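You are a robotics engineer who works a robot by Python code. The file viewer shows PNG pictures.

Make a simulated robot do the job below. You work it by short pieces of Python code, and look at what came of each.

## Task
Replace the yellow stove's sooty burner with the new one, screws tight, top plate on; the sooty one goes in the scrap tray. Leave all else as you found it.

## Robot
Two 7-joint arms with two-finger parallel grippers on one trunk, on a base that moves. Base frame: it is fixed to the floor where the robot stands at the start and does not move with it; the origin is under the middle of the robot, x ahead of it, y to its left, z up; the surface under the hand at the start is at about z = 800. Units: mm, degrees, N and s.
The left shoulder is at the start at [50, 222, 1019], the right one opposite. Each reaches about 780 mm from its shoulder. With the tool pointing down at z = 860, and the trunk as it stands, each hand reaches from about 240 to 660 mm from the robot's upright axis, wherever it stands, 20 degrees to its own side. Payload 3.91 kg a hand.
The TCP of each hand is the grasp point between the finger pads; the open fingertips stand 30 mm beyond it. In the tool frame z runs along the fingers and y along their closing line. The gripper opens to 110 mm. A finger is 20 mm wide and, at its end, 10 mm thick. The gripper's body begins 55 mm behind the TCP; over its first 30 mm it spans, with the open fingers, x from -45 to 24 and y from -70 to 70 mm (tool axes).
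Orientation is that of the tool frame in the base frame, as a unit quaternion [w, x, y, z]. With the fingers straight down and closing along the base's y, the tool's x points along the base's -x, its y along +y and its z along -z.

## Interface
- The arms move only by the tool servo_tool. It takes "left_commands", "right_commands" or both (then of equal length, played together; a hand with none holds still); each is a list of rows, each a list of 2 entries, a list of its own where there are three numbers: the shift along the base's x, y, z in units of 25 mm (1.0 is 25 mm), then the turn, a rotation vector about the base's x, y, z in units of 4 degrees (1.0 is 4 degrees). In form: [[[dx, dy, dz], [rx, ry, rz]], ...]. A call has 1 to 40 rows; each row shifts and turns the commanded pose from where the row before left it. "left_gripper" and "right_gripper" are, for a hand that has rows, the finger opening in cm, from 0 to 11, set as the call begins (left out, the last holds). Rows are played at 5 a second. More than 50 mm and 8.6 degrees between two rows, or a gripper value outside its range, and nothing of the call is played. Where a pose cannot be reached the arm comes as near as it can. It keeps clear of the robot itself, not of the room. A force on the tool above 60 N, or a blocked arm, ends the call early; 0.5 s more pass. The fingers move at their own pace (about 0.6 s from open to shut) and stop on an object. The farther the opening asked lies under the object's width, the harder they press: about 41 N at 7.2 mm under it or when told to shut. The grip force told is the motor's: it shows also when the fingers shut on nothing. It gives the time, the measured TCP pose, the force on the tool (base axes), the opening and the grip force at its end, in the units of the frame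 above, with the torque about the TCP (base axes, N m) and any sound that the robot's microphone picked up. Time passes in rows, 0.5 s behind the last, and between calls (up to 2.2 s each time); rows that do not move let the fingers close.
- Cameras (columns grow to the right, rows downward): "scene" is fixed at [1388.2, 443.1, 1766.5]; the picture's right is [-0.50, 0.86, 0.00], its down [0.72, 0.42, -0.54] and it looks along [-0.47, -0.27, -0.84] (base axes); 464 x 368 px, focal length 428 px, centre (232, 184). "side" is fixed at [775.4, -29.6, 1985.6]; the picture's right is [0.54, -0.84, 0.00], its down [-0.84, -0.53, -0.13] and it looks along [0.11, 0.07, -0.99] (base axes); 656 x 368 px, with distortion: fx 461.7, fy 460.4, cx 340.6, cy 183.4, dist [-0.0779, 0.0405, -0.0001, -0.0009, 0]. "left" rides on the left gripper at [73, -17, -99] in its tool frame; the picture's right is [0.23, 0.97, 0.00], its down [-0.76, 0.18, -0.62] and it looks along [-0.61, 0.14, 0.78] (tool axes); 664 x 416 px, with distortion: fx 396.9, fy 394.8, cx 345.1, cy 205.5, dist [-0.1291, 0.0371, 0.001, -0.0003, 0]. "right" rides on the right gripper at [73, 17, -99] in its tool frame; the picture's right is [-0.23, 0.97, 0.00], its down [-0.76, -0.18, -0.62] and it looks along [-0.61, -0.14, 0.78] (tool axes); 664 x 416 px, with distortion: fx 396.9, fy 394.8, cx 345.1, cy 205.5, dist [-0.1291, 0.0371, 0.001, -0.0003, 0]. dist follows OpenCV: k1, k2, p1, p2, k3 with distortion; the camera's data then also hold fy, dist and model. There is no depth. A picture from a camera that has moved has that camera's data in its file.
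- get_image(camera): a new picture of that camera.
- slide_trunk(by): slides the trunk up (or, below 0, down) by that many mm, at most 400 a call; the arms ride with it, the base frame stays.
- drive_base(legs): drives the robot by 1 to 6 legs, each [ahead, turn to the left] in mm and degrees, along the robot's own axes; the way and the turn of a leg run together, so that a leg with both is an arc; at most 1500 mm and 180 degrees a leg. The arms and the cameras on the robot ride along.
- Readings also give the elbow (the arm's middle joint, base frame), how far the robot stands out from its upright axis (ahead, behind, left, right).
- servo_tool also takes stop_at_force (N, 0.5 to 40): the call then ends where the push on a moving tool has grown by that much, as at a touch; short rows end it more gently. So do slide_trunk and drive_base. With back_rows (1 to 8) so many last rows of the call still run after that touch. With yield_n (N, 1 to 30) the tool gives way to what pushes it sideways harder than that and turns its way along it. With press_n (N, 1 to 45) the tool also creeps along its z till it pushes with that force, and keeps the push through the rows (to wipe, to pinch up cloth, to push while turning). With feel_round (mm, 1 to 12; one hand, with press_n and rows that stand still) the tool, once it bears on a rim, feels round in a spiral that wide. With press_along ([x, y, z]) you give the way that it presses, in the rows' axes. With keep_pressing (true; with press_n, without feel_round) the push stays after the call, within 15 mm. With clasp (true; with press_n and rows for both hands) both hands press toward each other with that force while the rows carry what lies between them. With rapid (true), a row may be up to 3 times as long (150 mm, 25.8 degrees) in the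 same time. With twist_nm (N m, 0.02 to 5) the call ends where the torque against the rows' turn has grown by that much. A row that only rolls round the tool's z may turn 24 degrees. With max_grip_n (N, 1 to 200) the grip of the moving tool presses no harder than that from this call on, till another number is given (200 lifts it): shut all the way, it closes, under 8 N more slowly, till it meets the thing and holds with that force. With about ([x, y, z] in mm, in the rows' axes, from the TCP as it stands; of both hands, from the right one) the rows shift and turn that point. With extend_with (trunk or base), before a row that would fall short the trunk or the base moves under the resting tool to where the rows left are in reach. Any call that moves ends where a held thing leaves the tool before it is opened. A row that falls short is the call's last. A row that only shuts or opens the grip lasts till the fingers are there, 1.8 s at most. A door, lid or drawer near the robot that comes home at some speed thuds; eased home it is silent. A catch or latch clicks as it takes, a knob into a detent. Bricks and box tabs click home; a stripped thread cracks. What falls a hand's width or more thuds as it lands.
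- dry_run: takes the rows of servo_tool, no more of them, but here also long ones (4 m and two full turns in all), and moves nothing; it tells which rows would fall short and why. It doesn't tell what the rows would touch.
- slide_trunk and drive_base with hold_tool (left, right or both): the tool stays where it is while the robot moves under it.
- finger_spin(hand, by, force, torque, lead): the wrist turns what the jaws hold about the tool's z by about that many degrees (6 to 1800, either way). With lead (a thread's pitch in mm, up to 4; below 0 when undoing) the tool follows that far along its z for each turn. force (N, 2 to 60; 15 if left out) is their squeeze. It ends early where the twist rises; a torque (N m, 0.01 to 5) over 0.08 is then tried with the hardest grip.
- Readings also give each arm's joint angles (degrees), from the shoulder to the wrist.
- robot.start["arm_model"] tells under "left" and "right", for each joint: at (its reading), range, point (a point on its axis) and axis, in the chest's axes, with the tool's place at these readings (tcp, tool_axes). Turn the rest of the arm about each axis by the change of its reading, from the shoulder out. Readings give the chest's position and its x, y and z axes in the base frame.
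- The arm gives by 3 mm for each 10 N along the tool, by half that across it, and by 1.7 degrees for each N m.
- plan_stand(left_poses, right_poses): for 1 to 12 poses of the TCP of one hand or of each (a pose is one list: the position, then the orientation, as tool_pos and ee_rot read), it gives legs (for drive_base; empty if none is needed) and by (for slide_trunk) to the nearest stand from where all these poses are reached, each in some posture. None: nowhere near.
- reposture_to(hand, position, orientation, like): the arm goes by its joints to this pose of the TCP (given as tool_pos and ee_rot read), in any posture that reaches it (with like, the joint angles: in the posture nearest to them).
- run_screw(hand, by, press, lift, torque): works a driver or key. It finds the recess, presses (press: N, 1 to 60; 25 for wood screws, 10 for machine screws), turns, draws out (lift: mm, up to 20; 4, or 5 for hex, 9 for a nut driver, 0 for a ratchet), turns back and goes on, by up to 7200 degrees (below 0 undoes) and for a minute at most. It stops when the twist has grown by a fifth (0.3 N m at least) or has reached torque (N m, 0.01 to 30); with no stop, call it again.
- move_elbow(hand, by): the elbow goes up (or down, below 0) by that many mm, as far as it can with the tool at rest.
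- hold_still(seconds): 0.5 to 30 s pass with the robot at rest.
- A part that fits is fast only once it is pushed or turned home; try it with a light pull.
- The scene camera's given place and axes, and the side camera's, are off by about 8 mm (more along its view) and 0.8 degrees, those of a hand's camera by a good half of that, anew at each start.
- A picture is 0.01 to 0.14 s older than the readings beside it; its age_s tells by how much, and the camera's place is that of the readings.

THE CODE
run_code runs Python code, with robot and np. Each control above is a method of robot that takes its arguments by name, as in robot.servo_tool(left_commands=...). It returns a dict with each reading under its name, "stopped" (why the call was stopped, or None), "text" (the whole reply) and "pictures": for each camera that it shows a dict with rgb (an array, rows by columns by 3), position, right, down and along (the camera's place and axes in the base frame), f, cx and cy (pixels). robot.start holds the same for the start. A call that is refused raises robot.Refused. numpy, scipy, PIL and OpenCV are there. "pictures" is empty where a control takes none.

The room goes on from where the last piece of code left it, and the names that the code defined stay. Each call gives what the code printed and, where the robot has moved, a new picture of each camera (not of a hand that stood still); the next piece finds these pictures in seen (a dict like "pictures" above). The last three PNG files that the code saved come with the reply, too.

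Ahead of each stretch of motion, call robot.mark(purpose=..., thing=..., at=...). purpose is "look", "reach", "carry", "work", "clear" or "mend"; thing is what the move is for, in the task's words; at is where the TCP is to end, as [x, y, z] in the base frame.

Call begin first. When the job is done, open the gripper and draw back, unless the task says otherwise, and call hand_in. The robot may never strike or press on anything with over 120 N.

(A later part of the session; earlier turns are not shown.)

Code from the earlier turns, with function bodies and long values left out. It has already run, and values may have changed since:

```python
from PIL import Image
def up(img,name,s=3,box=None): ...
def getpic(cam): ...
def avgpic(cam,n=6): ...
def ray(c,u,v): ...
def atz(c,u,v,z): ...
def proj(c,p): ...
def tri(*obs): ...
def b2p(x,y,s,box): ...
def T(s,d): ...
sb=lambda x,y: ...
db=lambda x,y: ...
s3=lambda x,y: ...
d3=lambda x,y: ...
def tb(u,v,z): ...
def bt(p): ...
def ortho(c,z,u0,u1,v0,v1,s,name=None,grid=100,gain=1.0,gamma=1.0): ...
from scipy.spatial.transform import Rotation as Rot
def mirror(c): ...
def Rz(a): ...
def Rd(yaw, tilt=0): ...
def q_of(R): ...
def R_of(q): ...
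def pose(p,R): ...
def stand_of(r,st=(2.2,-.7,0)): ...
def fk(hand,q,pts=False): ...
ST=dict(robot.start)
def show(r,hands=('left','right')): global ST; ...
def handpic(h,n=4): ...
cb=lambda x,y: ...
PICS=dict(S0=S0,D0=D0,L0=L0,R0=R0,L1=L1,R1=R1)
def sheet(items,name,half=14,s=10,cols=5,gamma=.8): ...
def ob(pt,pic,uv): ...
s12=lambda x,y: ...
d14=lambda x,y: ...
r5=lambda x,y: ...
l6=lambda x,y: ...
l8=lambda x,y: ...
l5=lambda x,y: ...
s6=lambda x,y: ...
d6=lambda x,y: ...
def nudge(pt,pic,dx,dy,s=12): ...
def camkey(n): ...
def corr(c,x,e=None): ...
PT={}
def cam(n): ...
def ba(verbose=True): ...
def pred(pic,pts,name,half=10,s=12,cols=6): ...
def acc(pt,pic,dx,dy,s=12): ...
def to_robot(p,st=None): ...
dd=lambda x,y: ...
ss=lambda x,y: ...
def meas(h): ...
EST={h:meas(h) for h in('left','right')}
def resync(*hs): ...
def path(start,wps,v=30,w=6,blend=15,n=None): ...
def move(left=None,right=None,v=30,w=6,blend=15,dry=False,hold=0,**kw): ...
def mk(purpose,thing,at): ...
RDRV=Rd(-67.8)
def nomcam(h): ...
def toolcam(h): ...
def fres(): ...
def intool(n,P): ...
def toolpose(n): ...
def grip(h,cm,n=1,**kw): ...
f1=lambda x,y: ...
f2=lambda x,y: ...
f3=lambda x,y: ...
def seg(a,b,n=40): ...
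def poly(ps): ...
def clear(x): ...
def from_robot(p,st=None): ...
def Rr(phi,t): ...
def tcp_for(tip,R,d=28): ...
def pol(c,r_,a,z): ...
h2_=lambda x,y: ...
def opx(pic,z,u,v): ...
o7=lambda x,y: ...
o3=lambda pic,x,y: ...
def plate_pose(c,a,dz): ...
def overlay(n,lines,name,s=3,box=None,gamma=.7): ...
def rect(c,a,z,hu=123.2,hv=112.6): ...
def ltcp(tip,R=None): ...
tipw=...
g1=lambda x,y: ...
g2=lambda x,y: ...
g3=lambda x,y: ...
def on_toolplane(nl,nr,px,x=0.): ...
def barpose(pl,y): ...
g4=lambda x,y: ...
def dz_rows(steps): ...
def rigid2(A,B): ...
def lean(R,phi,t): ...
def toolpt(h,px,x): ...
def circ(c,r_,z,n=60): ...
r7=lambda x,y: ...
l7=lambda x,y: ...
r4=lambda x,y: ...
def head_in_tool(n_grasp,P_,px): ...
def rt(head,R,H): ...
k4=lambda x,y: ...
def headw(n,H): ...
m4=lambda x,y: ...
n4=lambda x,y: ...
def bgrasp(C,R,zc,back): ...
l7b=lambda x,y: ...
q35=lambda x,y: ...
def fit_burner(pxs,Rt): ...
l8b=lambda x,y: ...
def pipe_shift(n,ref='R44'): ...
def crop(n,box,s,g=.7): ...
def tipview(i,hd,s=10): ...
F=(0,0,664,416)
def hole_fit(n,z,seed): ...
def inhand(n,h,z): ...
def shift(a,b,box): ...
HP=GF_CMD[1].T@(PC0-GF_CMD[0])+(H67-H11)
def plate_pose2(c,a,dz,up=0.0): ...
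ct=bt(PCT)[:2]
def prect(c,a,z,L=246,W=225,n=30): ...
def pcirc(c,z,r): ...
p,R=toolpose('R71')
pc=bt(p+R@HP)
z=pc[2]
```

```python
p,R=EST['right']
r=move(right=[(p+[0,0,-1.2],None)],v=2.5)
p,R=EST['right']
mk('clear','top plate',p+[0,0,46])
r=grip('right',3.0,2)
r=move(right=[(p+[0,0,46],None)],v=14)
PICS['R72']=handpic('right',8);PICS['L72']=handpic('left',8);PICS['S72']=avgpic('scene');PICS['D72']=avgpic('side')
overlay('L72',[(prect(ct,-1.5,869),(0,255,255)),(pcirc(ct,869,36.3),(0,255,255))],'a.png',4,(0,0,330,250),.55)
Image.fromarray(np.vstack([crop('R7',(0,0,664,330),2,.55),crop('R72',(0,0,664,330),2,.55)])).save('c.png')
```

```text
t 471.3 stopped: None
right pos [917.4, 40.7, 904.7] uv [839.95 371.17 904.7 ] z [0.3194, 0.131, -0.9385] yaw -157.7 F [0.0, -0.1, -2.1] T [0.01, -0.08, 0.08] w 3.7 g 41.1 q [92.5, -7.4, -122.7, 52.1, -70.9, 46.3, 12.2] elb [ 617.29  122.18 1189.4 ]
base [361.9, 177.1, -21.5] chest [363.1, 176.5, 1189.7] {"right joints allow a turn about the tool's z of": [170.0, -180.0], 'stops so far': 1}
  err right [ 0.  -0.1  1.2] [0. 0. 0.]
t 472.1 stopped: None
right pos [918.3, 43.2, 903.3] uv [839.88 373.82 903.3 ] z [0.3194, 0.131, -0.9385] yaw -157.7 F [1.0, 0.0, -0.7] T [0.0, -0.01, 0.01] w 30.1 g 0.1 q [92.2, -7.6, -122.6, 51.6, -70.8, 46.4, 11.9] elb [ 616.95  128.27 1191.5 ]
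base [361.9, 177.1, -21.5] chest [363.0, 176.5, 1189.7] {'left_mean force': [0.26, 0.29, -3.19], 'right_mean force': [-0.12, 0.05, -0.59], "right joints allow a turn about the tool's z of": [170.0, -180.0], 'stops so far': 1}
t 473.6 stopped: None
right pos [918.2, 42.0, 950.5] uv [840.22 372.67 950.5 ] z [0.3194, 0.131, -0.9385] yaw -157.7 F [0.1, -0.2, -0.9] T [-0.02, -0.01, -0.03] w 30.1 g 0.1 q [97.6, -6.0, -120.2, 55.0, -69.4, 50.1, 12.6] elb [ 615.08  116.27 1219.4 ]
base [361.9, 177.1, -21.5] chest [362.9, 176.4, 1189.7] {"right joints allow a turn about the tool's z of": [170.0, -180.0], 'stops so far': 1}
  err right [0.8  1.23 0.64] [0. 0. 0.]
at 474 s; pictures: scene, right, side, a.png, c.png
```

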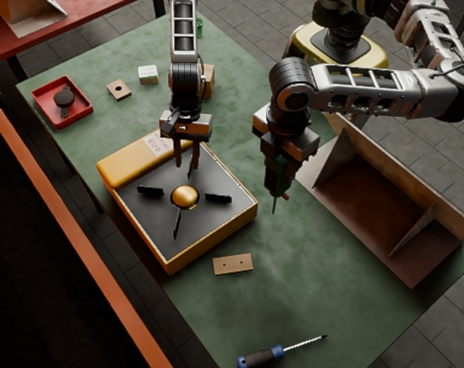

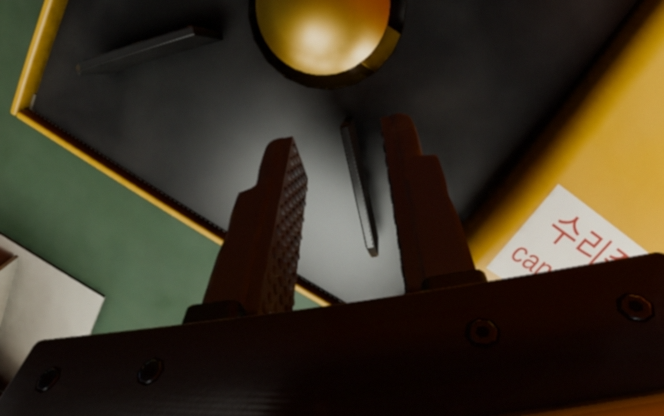

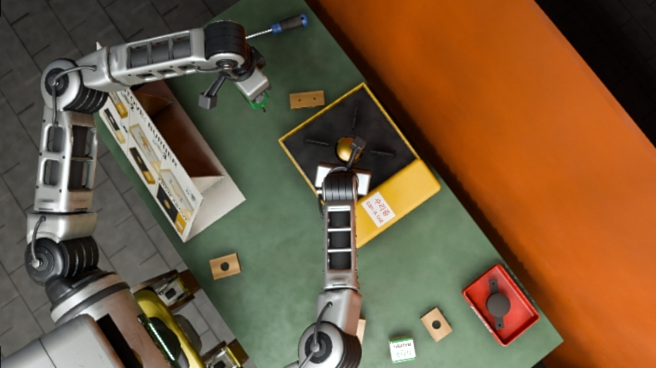

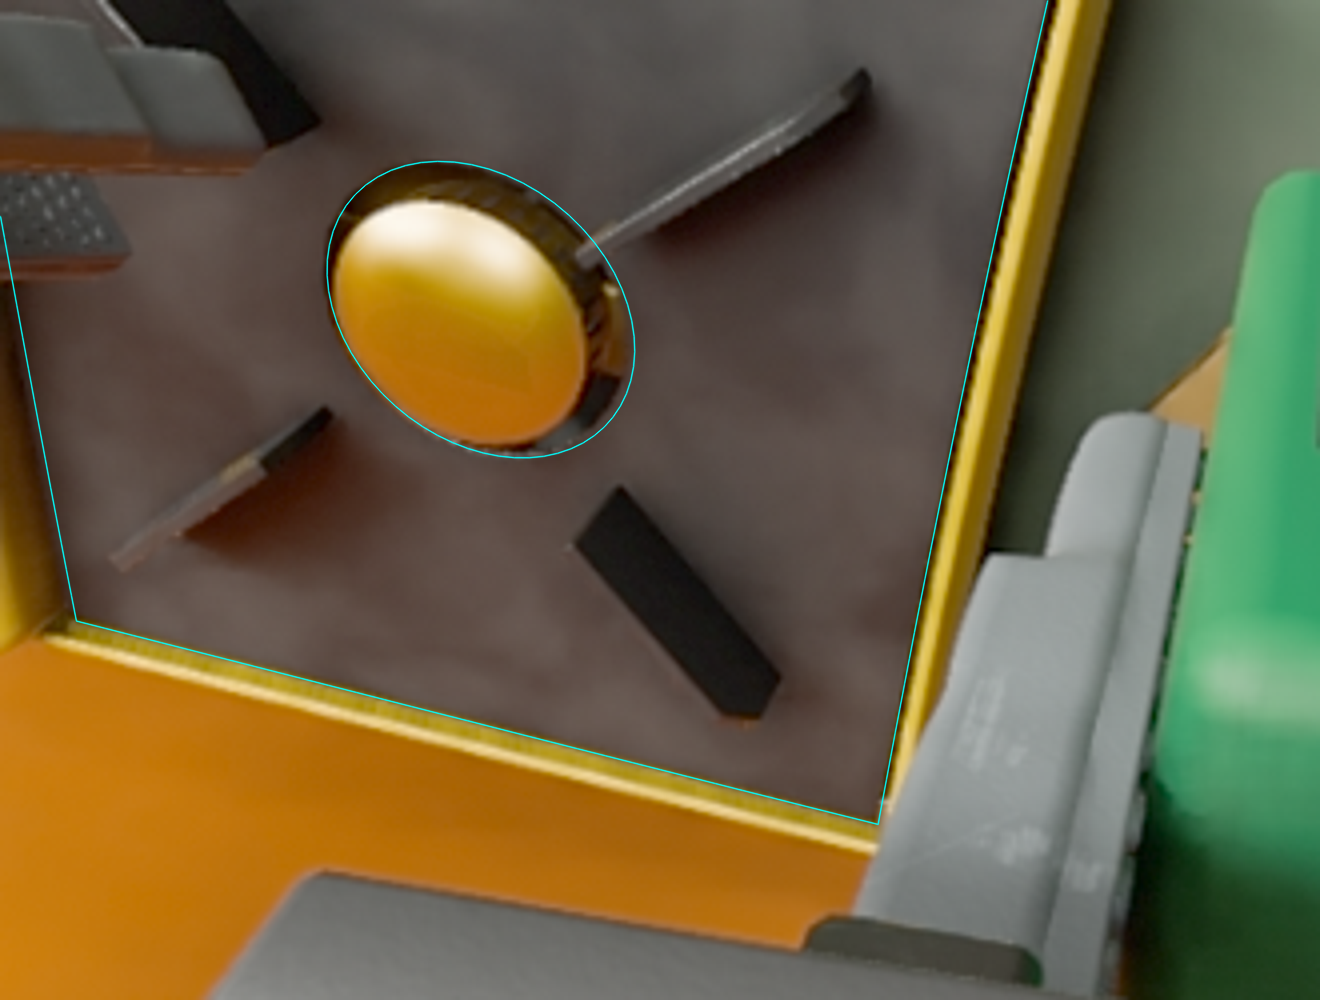

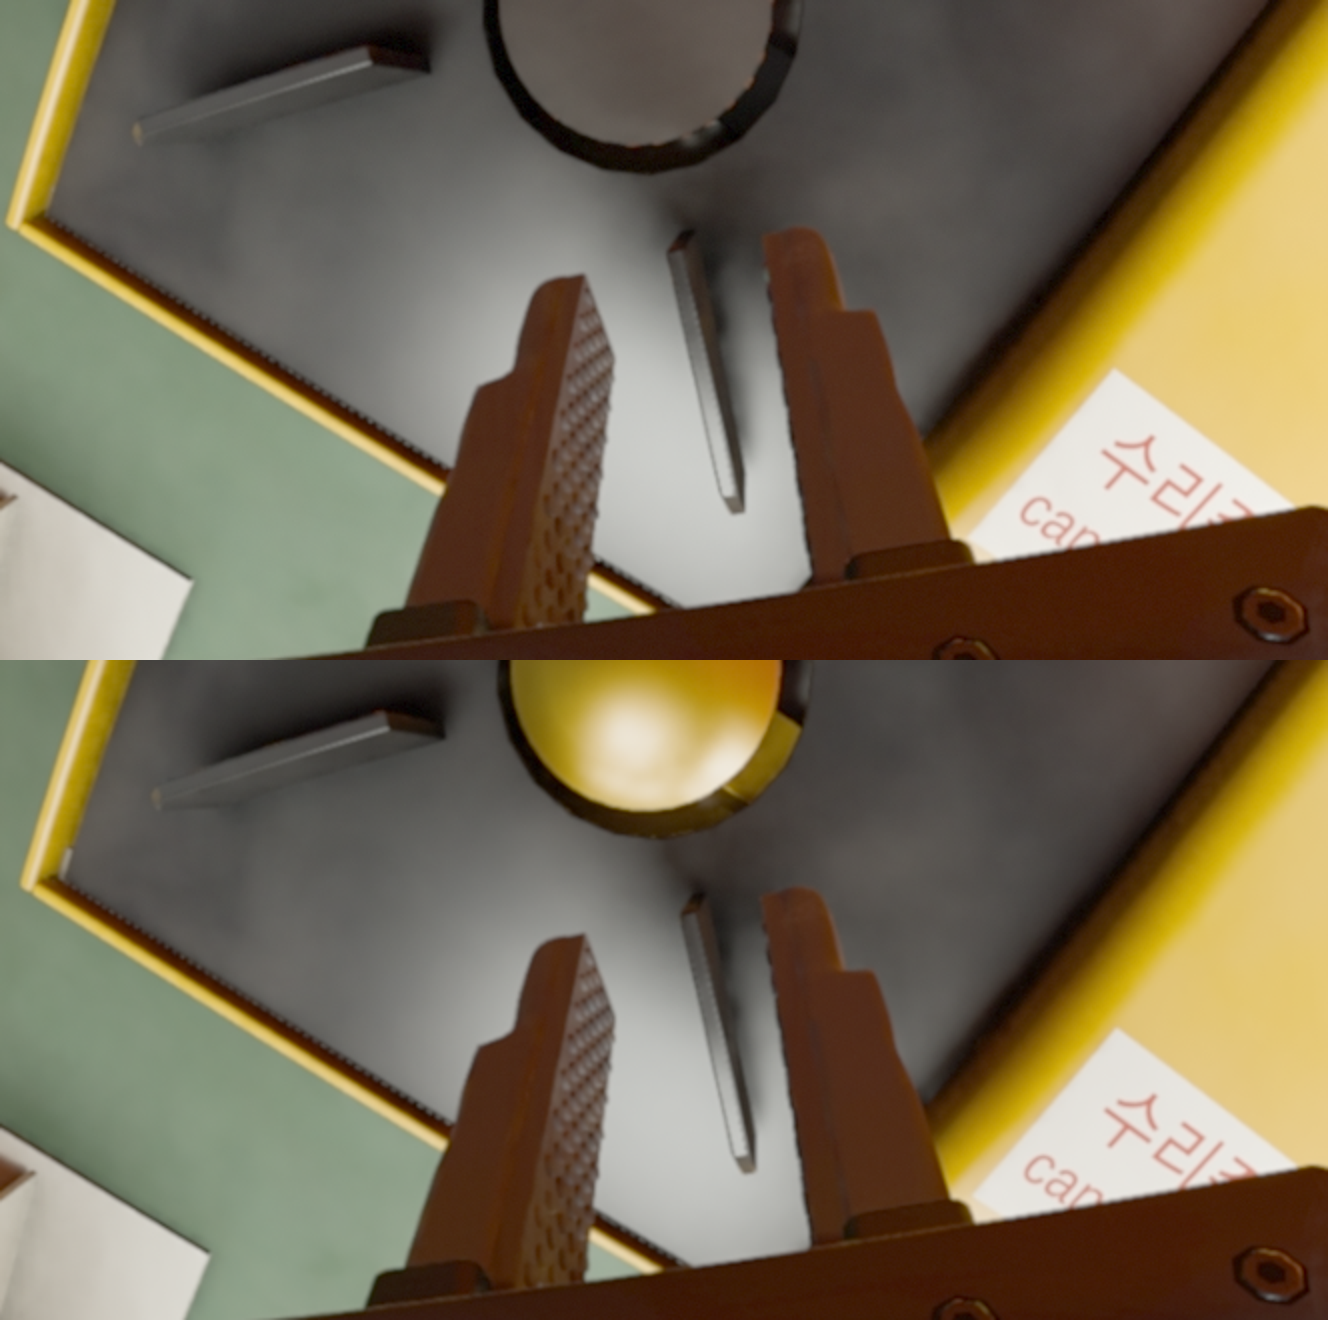

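```python
def q_of(R):
    x,y,z,w=Rot.from_matrix(R).as_quat();return [float(w),float(x),float(y),float(z)]
P4,R4=toolpose('L4');P5,R5=toolpose('L5');print(P4,P5,PT['sthole'],tipw('L4'),tipw('L5'))
r=robot.plan_stand(left_poses=[[598,-148,1002]+q_of(RDRV),[598,-148,1100]+q_of(RDRV)]);print(r['text'])
a=np.vstack([np.hstack([crop('L3',F,1),crop('L4',F,1)]),np.hstack([crop('L5',F,1),crop('R5',F,1)])])
Image.fromarray(a).save('b.png')
wr=[(tb(800,330,1010),None),(tb(600,20,1080),Rr(44,22))]
wl=[(tb(790,560,1150),None),(tb(734,270,1150),Rd(-44.2))]
r=move(left=wl,right=wr,dry=True)
print({k:v for k,v in ST.items() if 'stand' in k or 'out' in k})
```

```text
[ 599.02 -148.46 1002.15] [ 596.32 -148.51 1105.69] [ 597.75 -148.54  866.68] [ 598.06 -148.33  806.55] [ 595.16 -148.36  910.09]
legs: [[0.0, 63.4], [-167.7, 0.0], [0.0, -78.4]]
by: 0.0
dry 18 every row is in reach
{'stands out': [621.0, 293.0, 503.0, 293.0], "left joints allow a turn about the tool's z of": [20.0, -310.0], "right joints allow a turn about the tool's z of": [170.0, -180.0]}
at 474 s; pictures: scene, side, b.png
```

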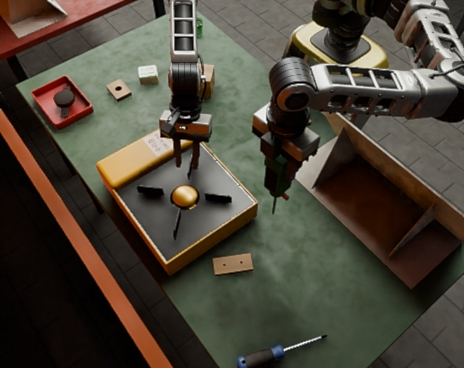

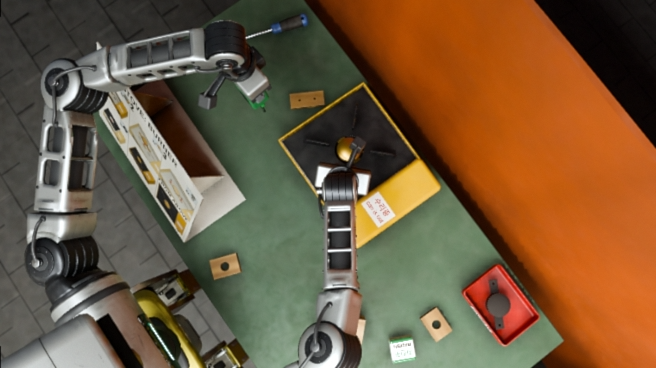

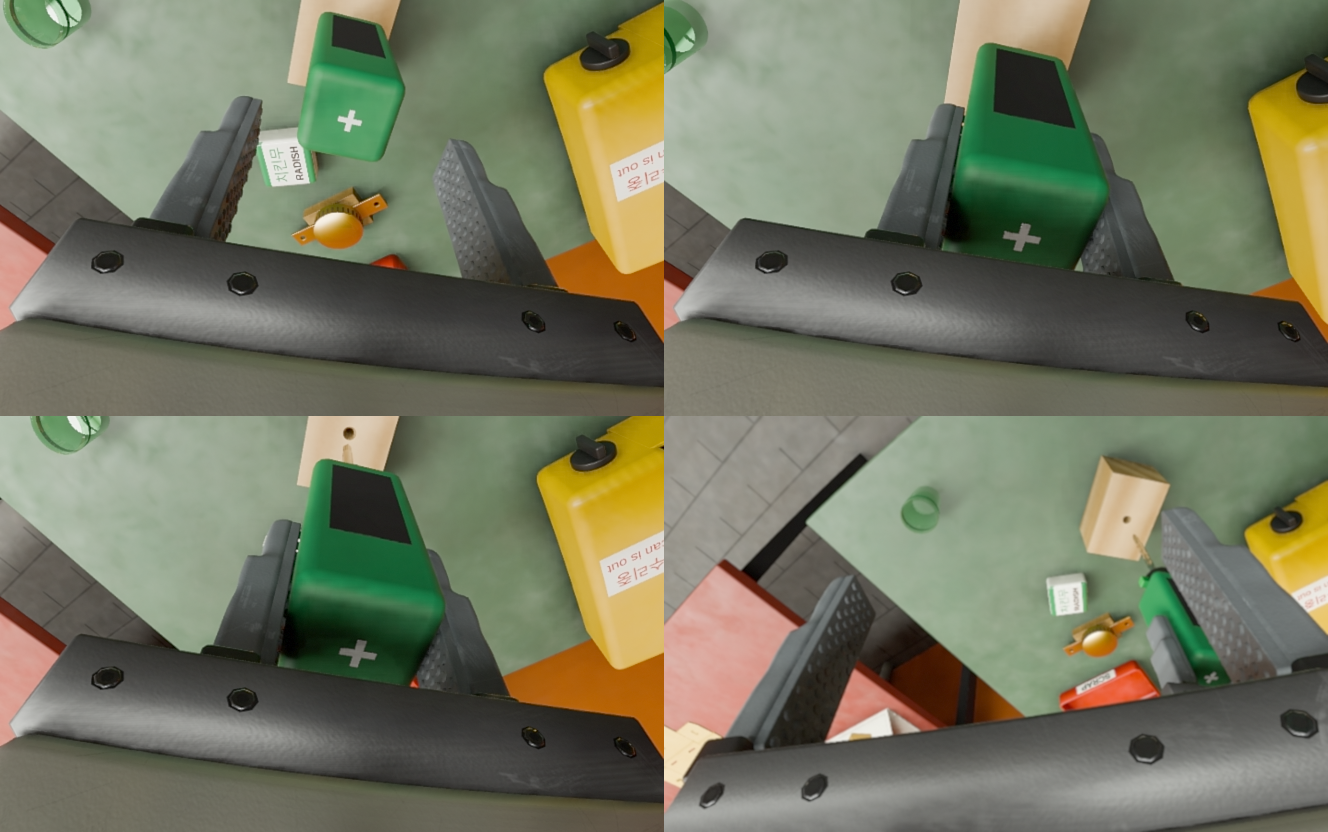

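```python
mk('carry','electric driver',[598,-148.5,1002])
r=move(left=wl,right=wr)
if not r['stopped']:
    r=robot.drive_base(legs=[[-41,0],[-32,-23.8]]);show(r);resync()
    PICS['L73']=handpic('left',6);PICS['S73']=avgpic('scene');PICS['D73']=avgpic('side')
    print(tipw('L73'),proj(cam('L73'),PT['sthole']))
```

```text
t 477.7 stopped: None
left pos [781.7, -12.9, 1150.8] uv [ 732.99  271.93 1150.8 ] z [0.0045, 0.0003, -1.0] yaw -44.3 F [0.4, 0.5, -3.2] T [0.0, 0.0, -0.02] w 41.7 g 40.9 q [106.2, 6.0, -83.8, 72.1, -77.1, 102.2, -134.1] elb [ 611.72  526.26 1275.8 ]
right pos [566.8, -197.9, 1080.1] uv [ 599.97   21.51 1080.1 ] z [0.346, 0.1414, -0.9275] yaw -157.4 F [0.3, -0.4, -0.6] T [0.0, -0.01, -0.01] w 30.1 g 0.0 q [136.1, 88.3, -120.2, 136.2, -79.3, 78.1, 4.3] elb [ 345.5  -223.25 1201.8 ]
base [361.9, 177.1, -21.5] chest [363.0, 176.4, 1189.3] {"left joints allow a turn about the tool's z of": [30.0, -330.0], "right joints allow a turn about the tool's z of": [160.0, -170.0], 'stops so far': 1}
  err left [-0.24  2.17  0.8 ] [ 0.02 -0.26 -0.11]
  err right [0.52 1.42 0.1 ] [-0.17 -0.01 -0.07]
t 479.9 stopped: None
left pos [605.1, -134.5, 1150.1] uv [ 612.62   94.49 1150.1 ] z [0.005, -0.0034, -1.0] yaw -68.1 F [-0.1, 0.3, -3.0] T [0.0, 0.01, -0.03] w 41.7 g 40.9 q [106.1, 5.9, -83.8, 72.0, -77.2, 102.2, -134.1] elb [ 608.53  375.61 1275.1 ]
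right pos [335.4, -215.0, 1080.0] uv [ 390.59  -78.48 1080.  ] z [0.371, -0.0124, -0.9285] yaw 178.6 F [-0.4, -0.3, 0.6] T [0.01, -0.02, -0.02] w 30.1 g 0.0 q [136.0, 88.1, -120.1, 136.2, -79.3, 78.1, 4.4] elb [  58.6 -200.4 1198.5]
base [300.8, 210.7, -45.6] chest [299.8, 208.0, 1191.3] {'stops so far': 1}
[ 605.18 -133.57  953.7 ] [329.71  13.14]
at 480 s; pictures: scene, right, left, side
```

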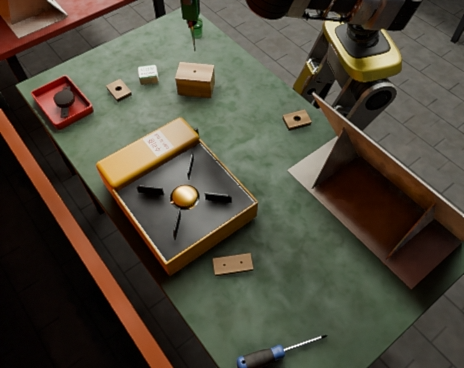

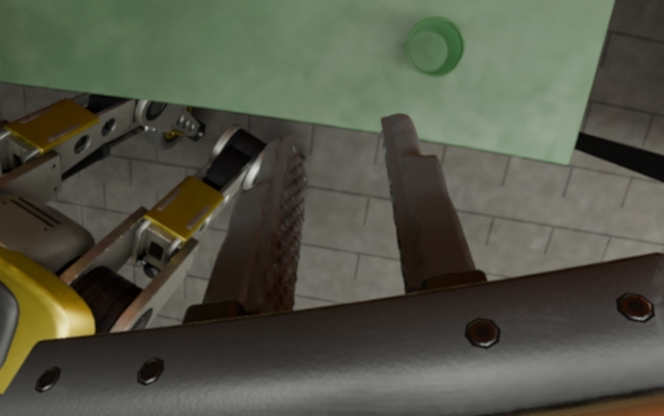

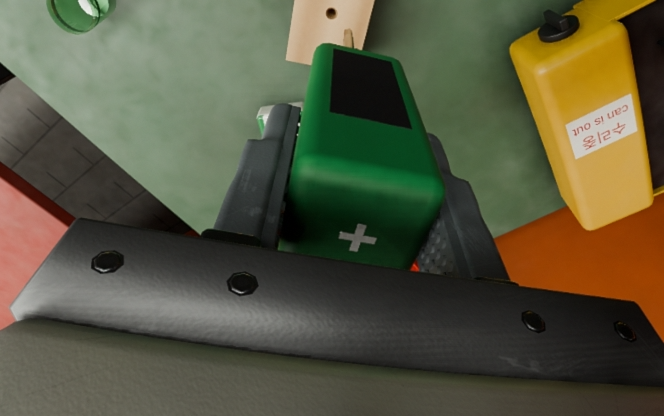

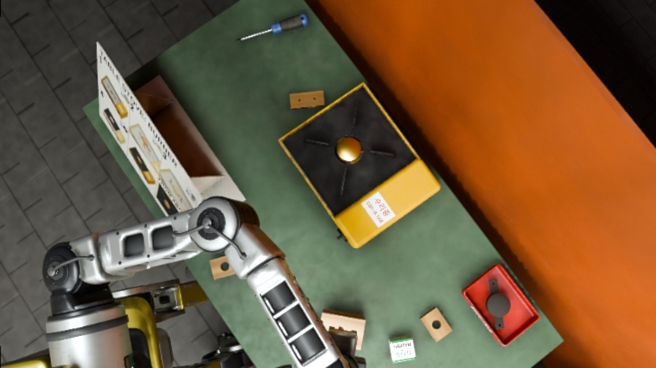

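```python
def darkc(n,x,y,h=9):
    im=PICS[n]['rgb'].mean(2);y0=max(0,y-h);sub=im[y0:y+h+1,x-h:x+h+1];bg=np.percentile(sub,85);m=sub<bg*.8
    ys,xs=np.nonzero(m);return xs.mean()+x-h,ys.mean()+y0,m.sum()
x,y,n=darkc('L73',331,13);H73=atz(cam('L73'),x,y,866.7);print(x,y,n,H73)
x,y,n=darkc('L5',348,17,8);print(x,y,n,atz(cam('L5'),x,y,866.7))
HS=(H73+PT['sthole'])/2
tgt=ltcp(HS+[0,0,9],RDRV)
r=move(left=[(tgt+[0,0,25],RDRV),(tgt,RDRV),(tgt-[0,0,70],RDRV)],v=18,blend=8,dry=True)
if 'every row is in reach' in r['text']:
    r=move(left=[(tgt+[0,0,25],RDRV),(tgt,RDRV)],v=18,blend=8)
    PICS['L74']=handpic('left',6);PICS['S74']=avgpic('scene',10)
    print(tipw('L74'))
    tp=tipw('L74')
    a=overlay('L74',[([tp],(0,255,255)),([[tp[0],tp[1],866.7]],(255,0,255))],None,12,(323,0,373,55))
    c=np.ravel(proj(cam('S74'),HS));b=overlay('S74',[([tp],(0,255,255)),([HS],(255,0,255))],None,12,(int(c[0])-25,int(c[1])-35,int(c[0])+25,int(c[1])+20))
    Image.fromarray(np.hstack([a,b])).save('a.png')
```

```text
330.88461538461536 12.961538461538462 104 [ 598.55 -147.8   866.7 ]
348.5338345864662 16.962406015037594 133 [ 597.39 -148.85  866.7 ]
dry 11 every row is in reach
t 481.7 stopped: None
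left pos [598.7, -149.8, 1069.6] uv [ 612.22   77.91 1069.6 ] z [0.0017, 0.0061, -1.0] yaw -67.8 F [1.2, 0.6, -2.8] T [-0.01, 0.01, 0.01] w 41.7 g 40.8 q [98.4, 4.6, -88.4, 73.4, -82.5, 94.9, -132.7] elb [ 610.55  364.91 1232.8 ]
base [300.7, 210.7, -45.6] chest [299.3, 207.9, 1191.3] {"left joints allow a turn about the tool's z of": [40.0, -310.0], 'stops so far': 1}
  err left [-0.17 -1.13 -1.69] [ 0.35 -0.1  -0.03]
[ 598.06 -148.5   873.52]
at 482 s; pictures: scene, left, side, a.png
```

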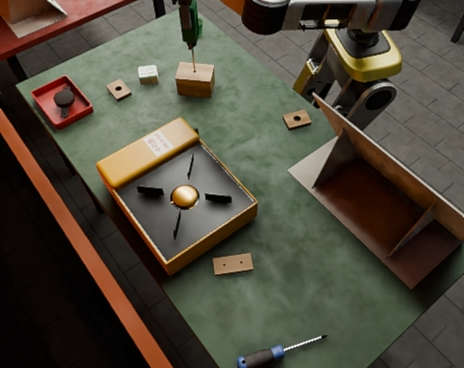

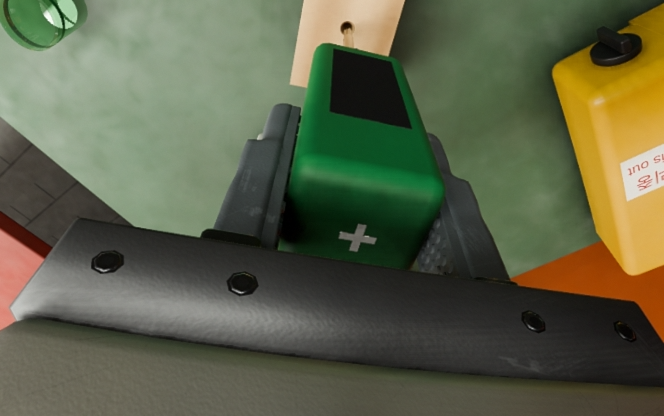

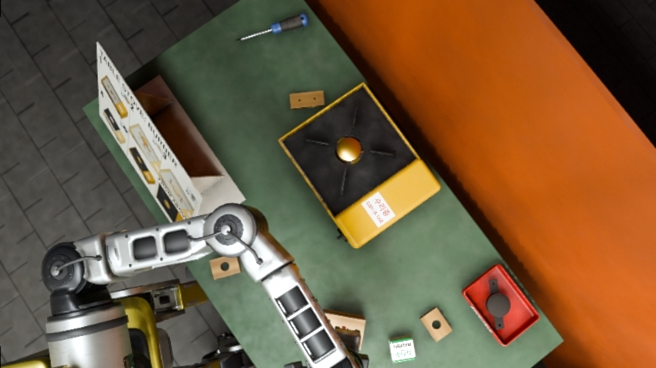

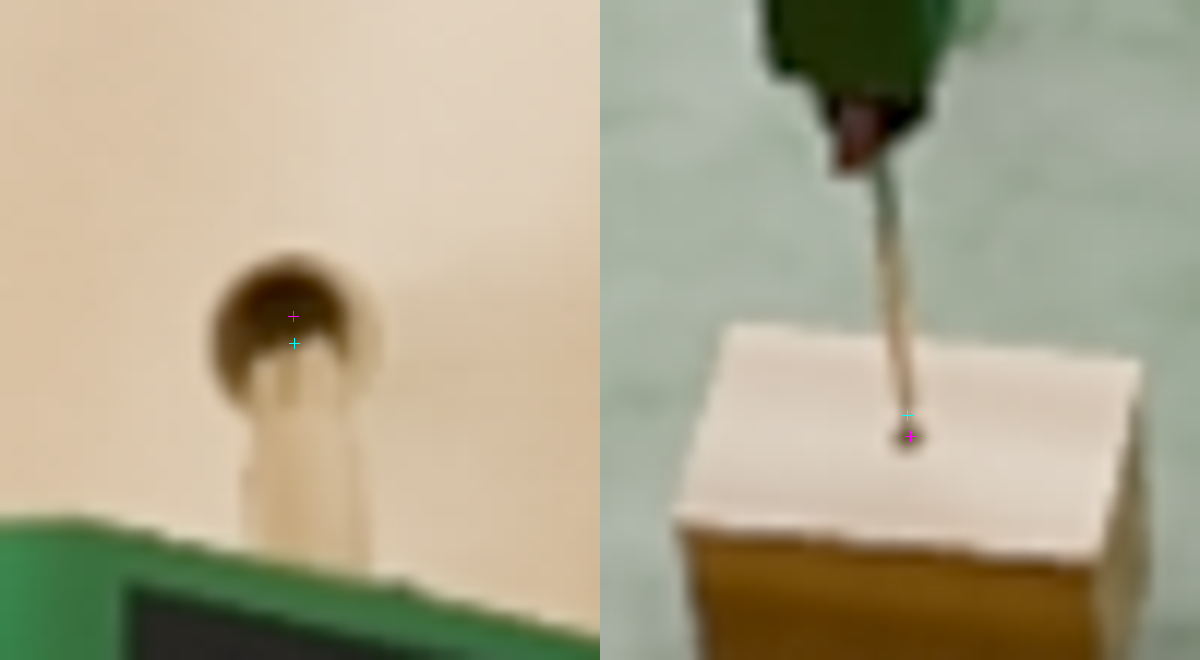

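```python
p,R=EST['left']
q=p-R[:,0]*0.6
r=move(left=[(q+[0,0,-8],None),(np.array([q[0],q[1],1008]),None)],v=5,blend=0,stop_at_force=4)
if not r['stopped']:
    p,R=EST['left']
    r=move(left=[(np.array([p[0],p[1],999.5]),None)],v=1.5,stop_at_force=3)
PICS['L75']=handpic('left',6);PICS['S75']=avgpic('scene',10)
a=np.hstack([crop('L4',(150,0,550,200),2),crop('L75',(150,0,550,200),2)])
b=np.hstack([crop('S0',(145,0,245,110),8),crop('S75',(145,0,245,110),8)])
Image.fromarray(np.vstack([a,b])).save('a.png')
```

```text
t 485.0 stopped: None
left pos [598.2, -148.8, 1009.2] uv [ 611.39   78.66 1009.2 ] z [-0.0011, -0.0017, -1.0] yaw -67.8 F [-0.5, 0.4, -2.4] T [0.0, 0.0, 0.0] w 41.7 g 40.7 q [92.6, 5.4, -92.0, 75.6, -87.0, 88.9, -131.8] elb [ 616.17  365.92 1202.4 ]
base [300.7, 210.7, -45.6] chest [299.4, 207.9, 1191.3] {"left joints allow a turn about the tool's z of": [40.0, -300.0], 'stops so far': 1}
  err left [-0.84  0.76  1.2 ] [-0.2   0.09 -0.02]
t 487.3 stopped: stopped in row 8 (left hand): the force on the tool changed by as much as was asked; the commanded pose now lies on the row's line, as far along as the tool got
left pos [597.5, -149.6, 1001.0] uv [ 611.03   77.66 1001.  ] z [-0.0011, -0.0017, -1.0] yaw -67.8 F [-0.5, 0.4, -2.7] T [0.01, 0.0, -0.01] w 41.7 g 40.8 q [92.0, 5.4, -92.4, 75.5, -87.5, 88.2, -131.8] elb [ 614.92  369.4  1201.1 ]
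base [300.7, 210.7, -45.6] chest [299.3, 207.9, 1191.2] {"left joints allow a turn about the tool's z of": [40.0, -300.0], 'stops so far': 1, 'stopped in row 8 (left hand)': "the force on the tool changed by as much as was asked; the commanded pose now lies on the row's line, as far along as the tool got"}
  err left [-1.29 -0.26  1.5 ] [-0.14  0.07 -0.01]
at 487 s; pictures: scene, left, side, a.png
```

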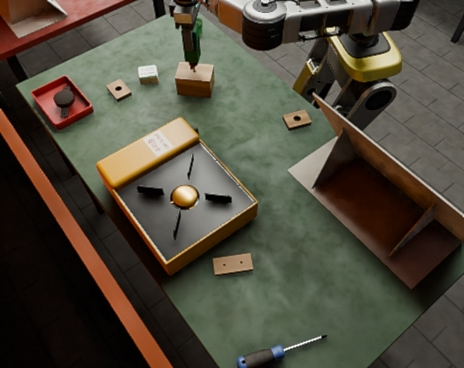

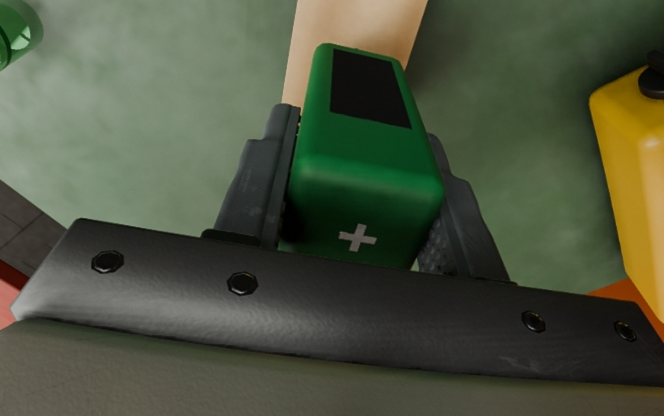

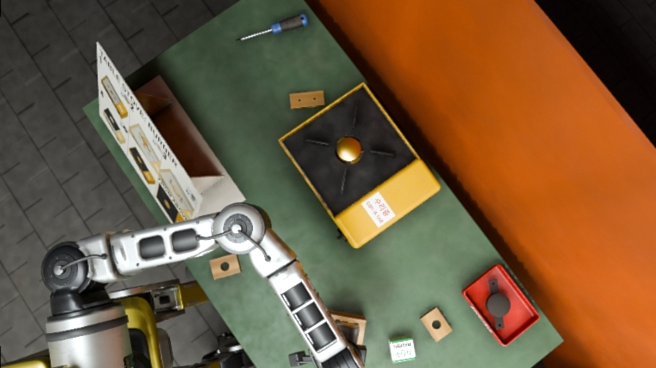

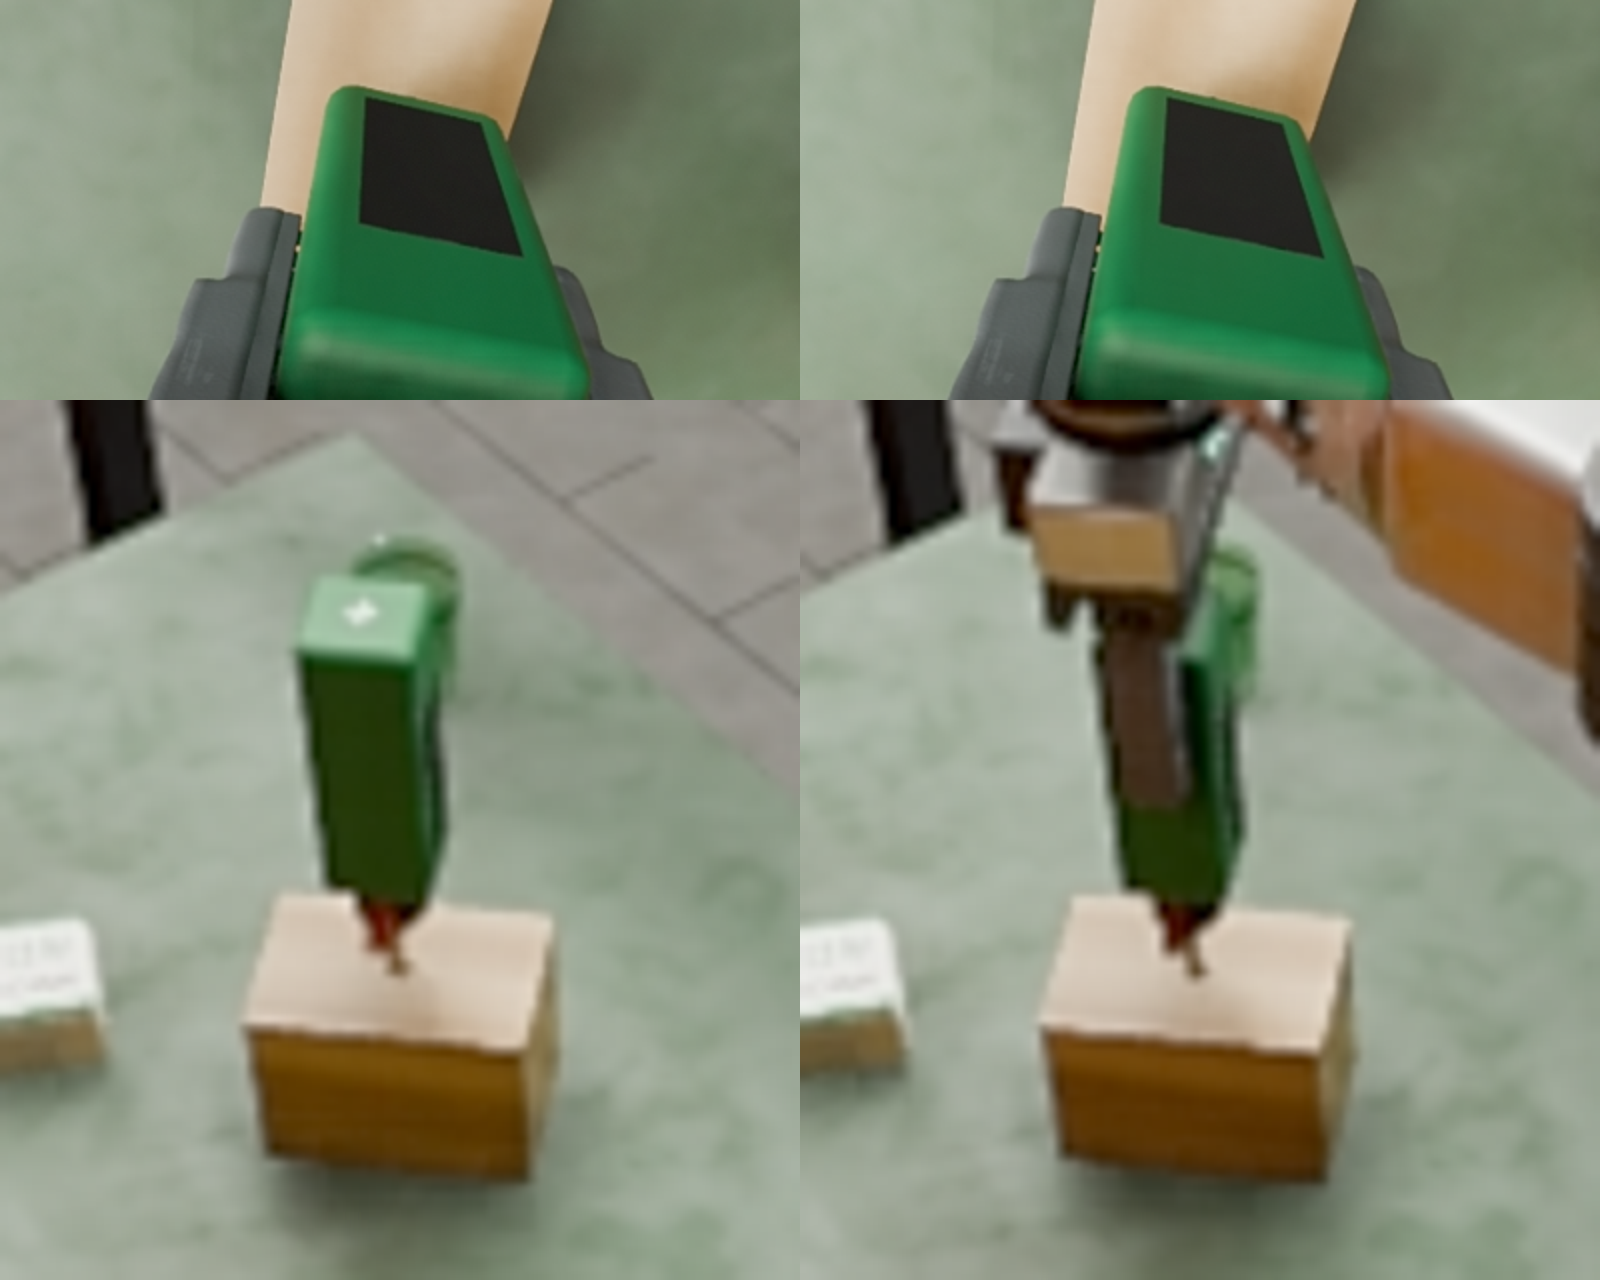

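```python
p,R=EST['left']
end=p+[0,0,150]+tb(-25,50,0)
mk('clear','electric driver',end)
r=grip('left',7.5,2)
r=move(left=[(p+[0,0,95],None),(end,None)],v=20,blend=8)
PICS['L76']=handpic('left',6);PICS['S76']=avgpic('scene',10);PICS['D76']=avgpic('side',10)
Image.fromarray(np.hstack([crop('S0',(0,0,464,368),2),crop('S76',(0,0,464,368),2)])).save('a.png')
Image.fromarray(np.vstack([crop('D0',(0,0,656,368),2),crop('D76',(0,0,656,368),2)])).save('b.png')
```

```text
t 488.1 stopped: None
left pos [597.8, -149.8, 1001.7] uv [ 611.38   77.58 1001.7 ] z [-0.0011, -0.0017, -1.0] yaw -67.8 F [-0.2, 0.2, 0.4] T [-0.02, -0.02, 0.01] w 74.7 g 0.1 q [91.9, 5.2, -92.4, 75.4, -87.5, 88.2, -131.8] elb [ 615.01  366.97 1198.1 ]
base [300.7, 210.7, -45.6] chest [299.3, 210.1, 1190.6] {'left_mean force': [-0.12, -0.02, -0.68], 'right_mean force': [0.18, -0.08, 0.07], "left joints allow a turn about the tool's z of": [40.0, -300.0], 'stops so far': 1}
t 490.6 stopped: None
left pos [592.5, -92.5, 1151.0] uv [ 585.63  129.04 1151.  ] z [-0.0011, -0.0017, -1.0] yaw -67.8 F [-0.3, 0.9, -0.2] T [0.02, 0.0, 0.0] w 74.7 g 0.0 q [107.5, 12.6, -83.8, 85.5, -73.5, 100.9, -126.5] elb [ 614.66  407.51 1281.9 ]
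base [300.7, 210.8, -45.6] chest [299.3, 208.7, 1188.7] {"left joints allow a turn about the tool's z of": [40.0, -330.0], 'stops so far': 1}
  err left [0.13 1.43 0.  ] [0. 0. 0.]
at 491 s; pictures: scene, left, side, a.png, b.png
```

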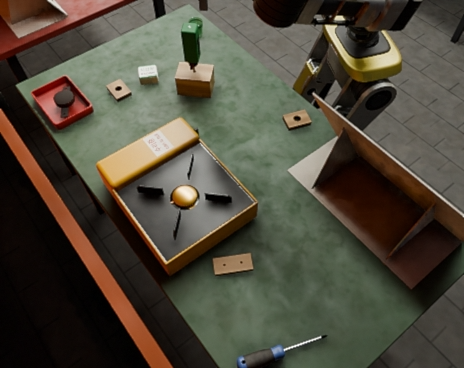

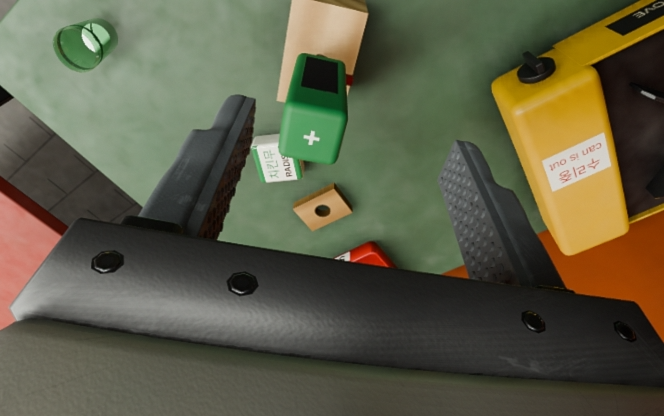

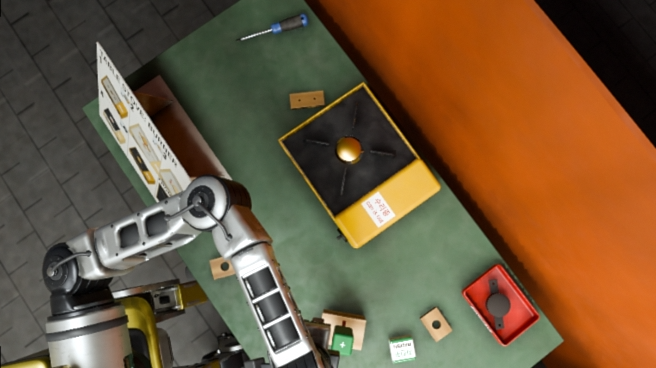

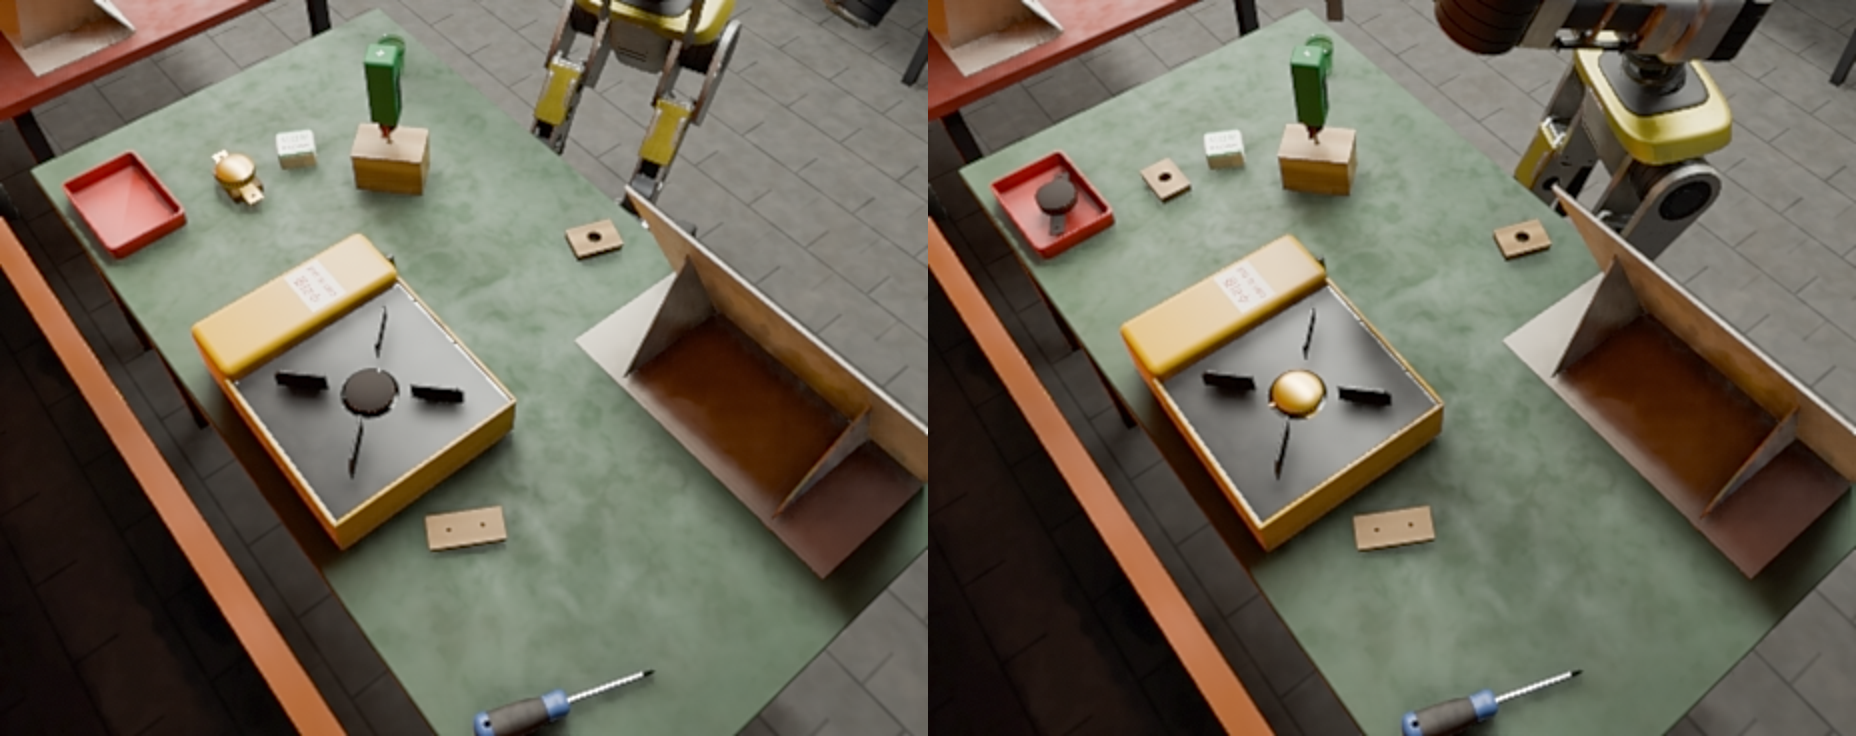

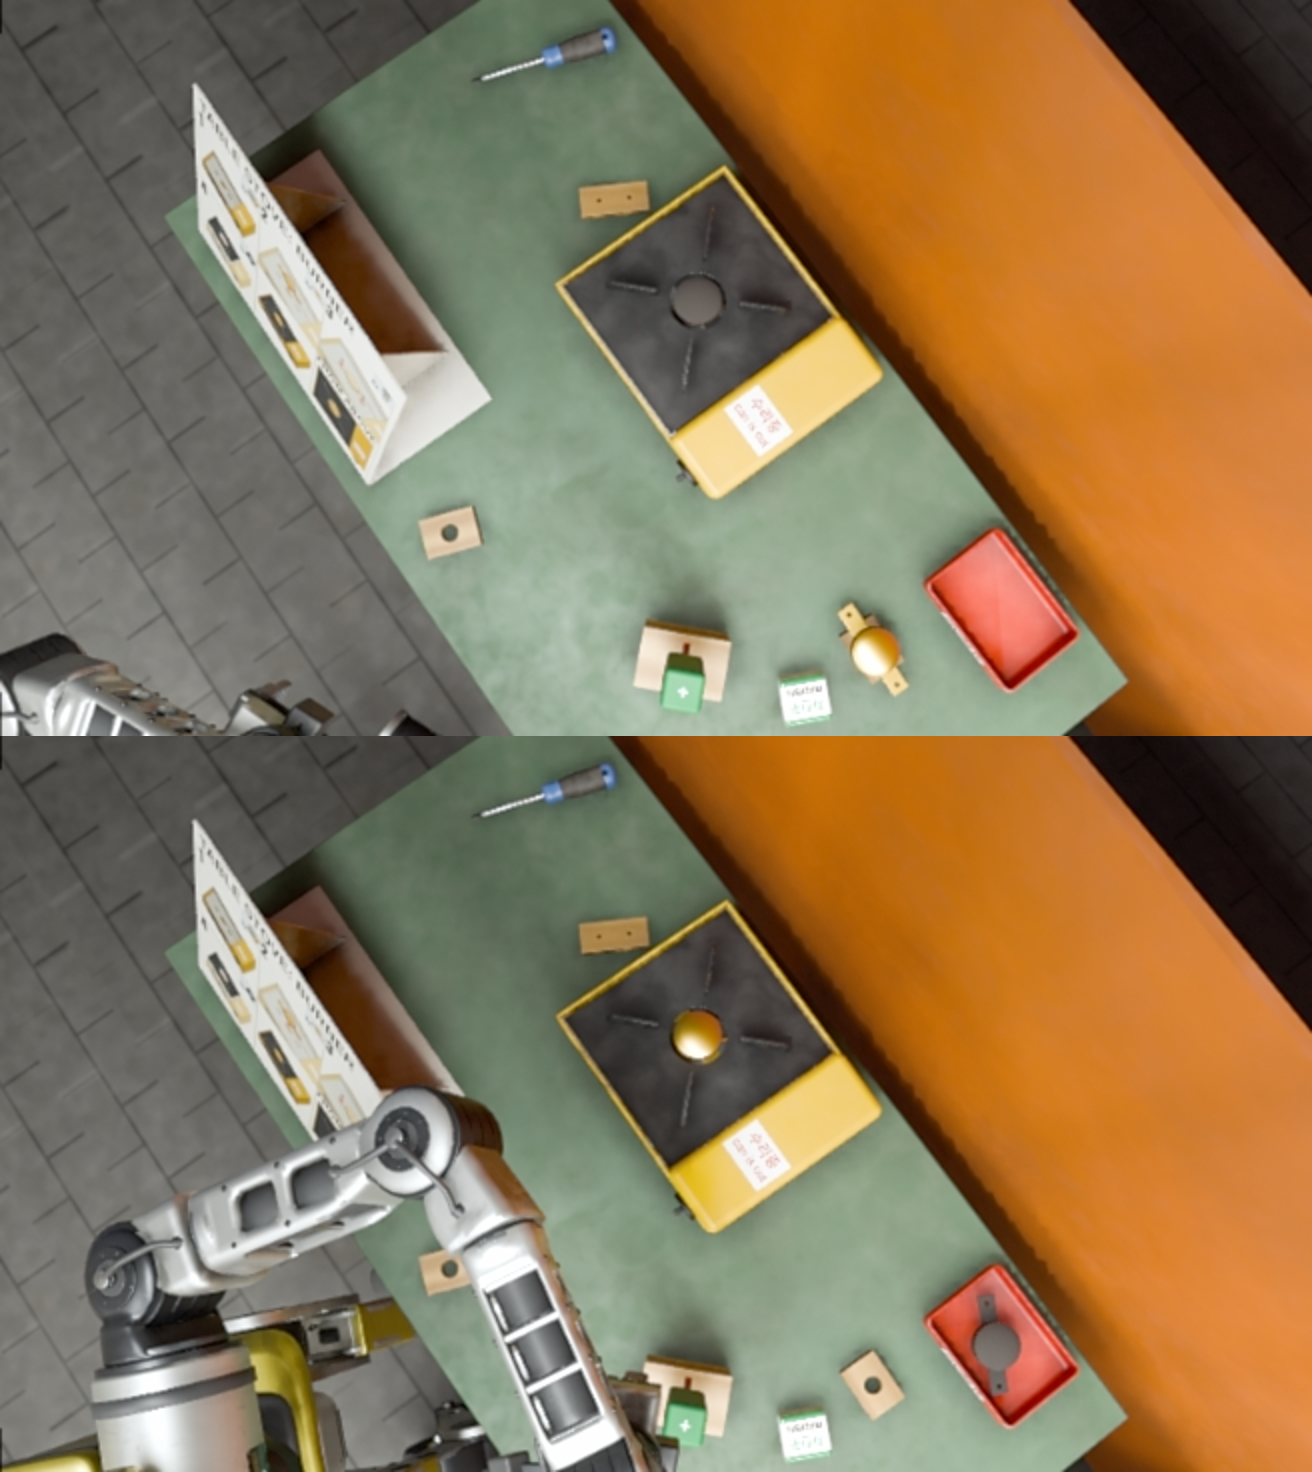

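Request:
hand_in()

```text
Handed in.
```

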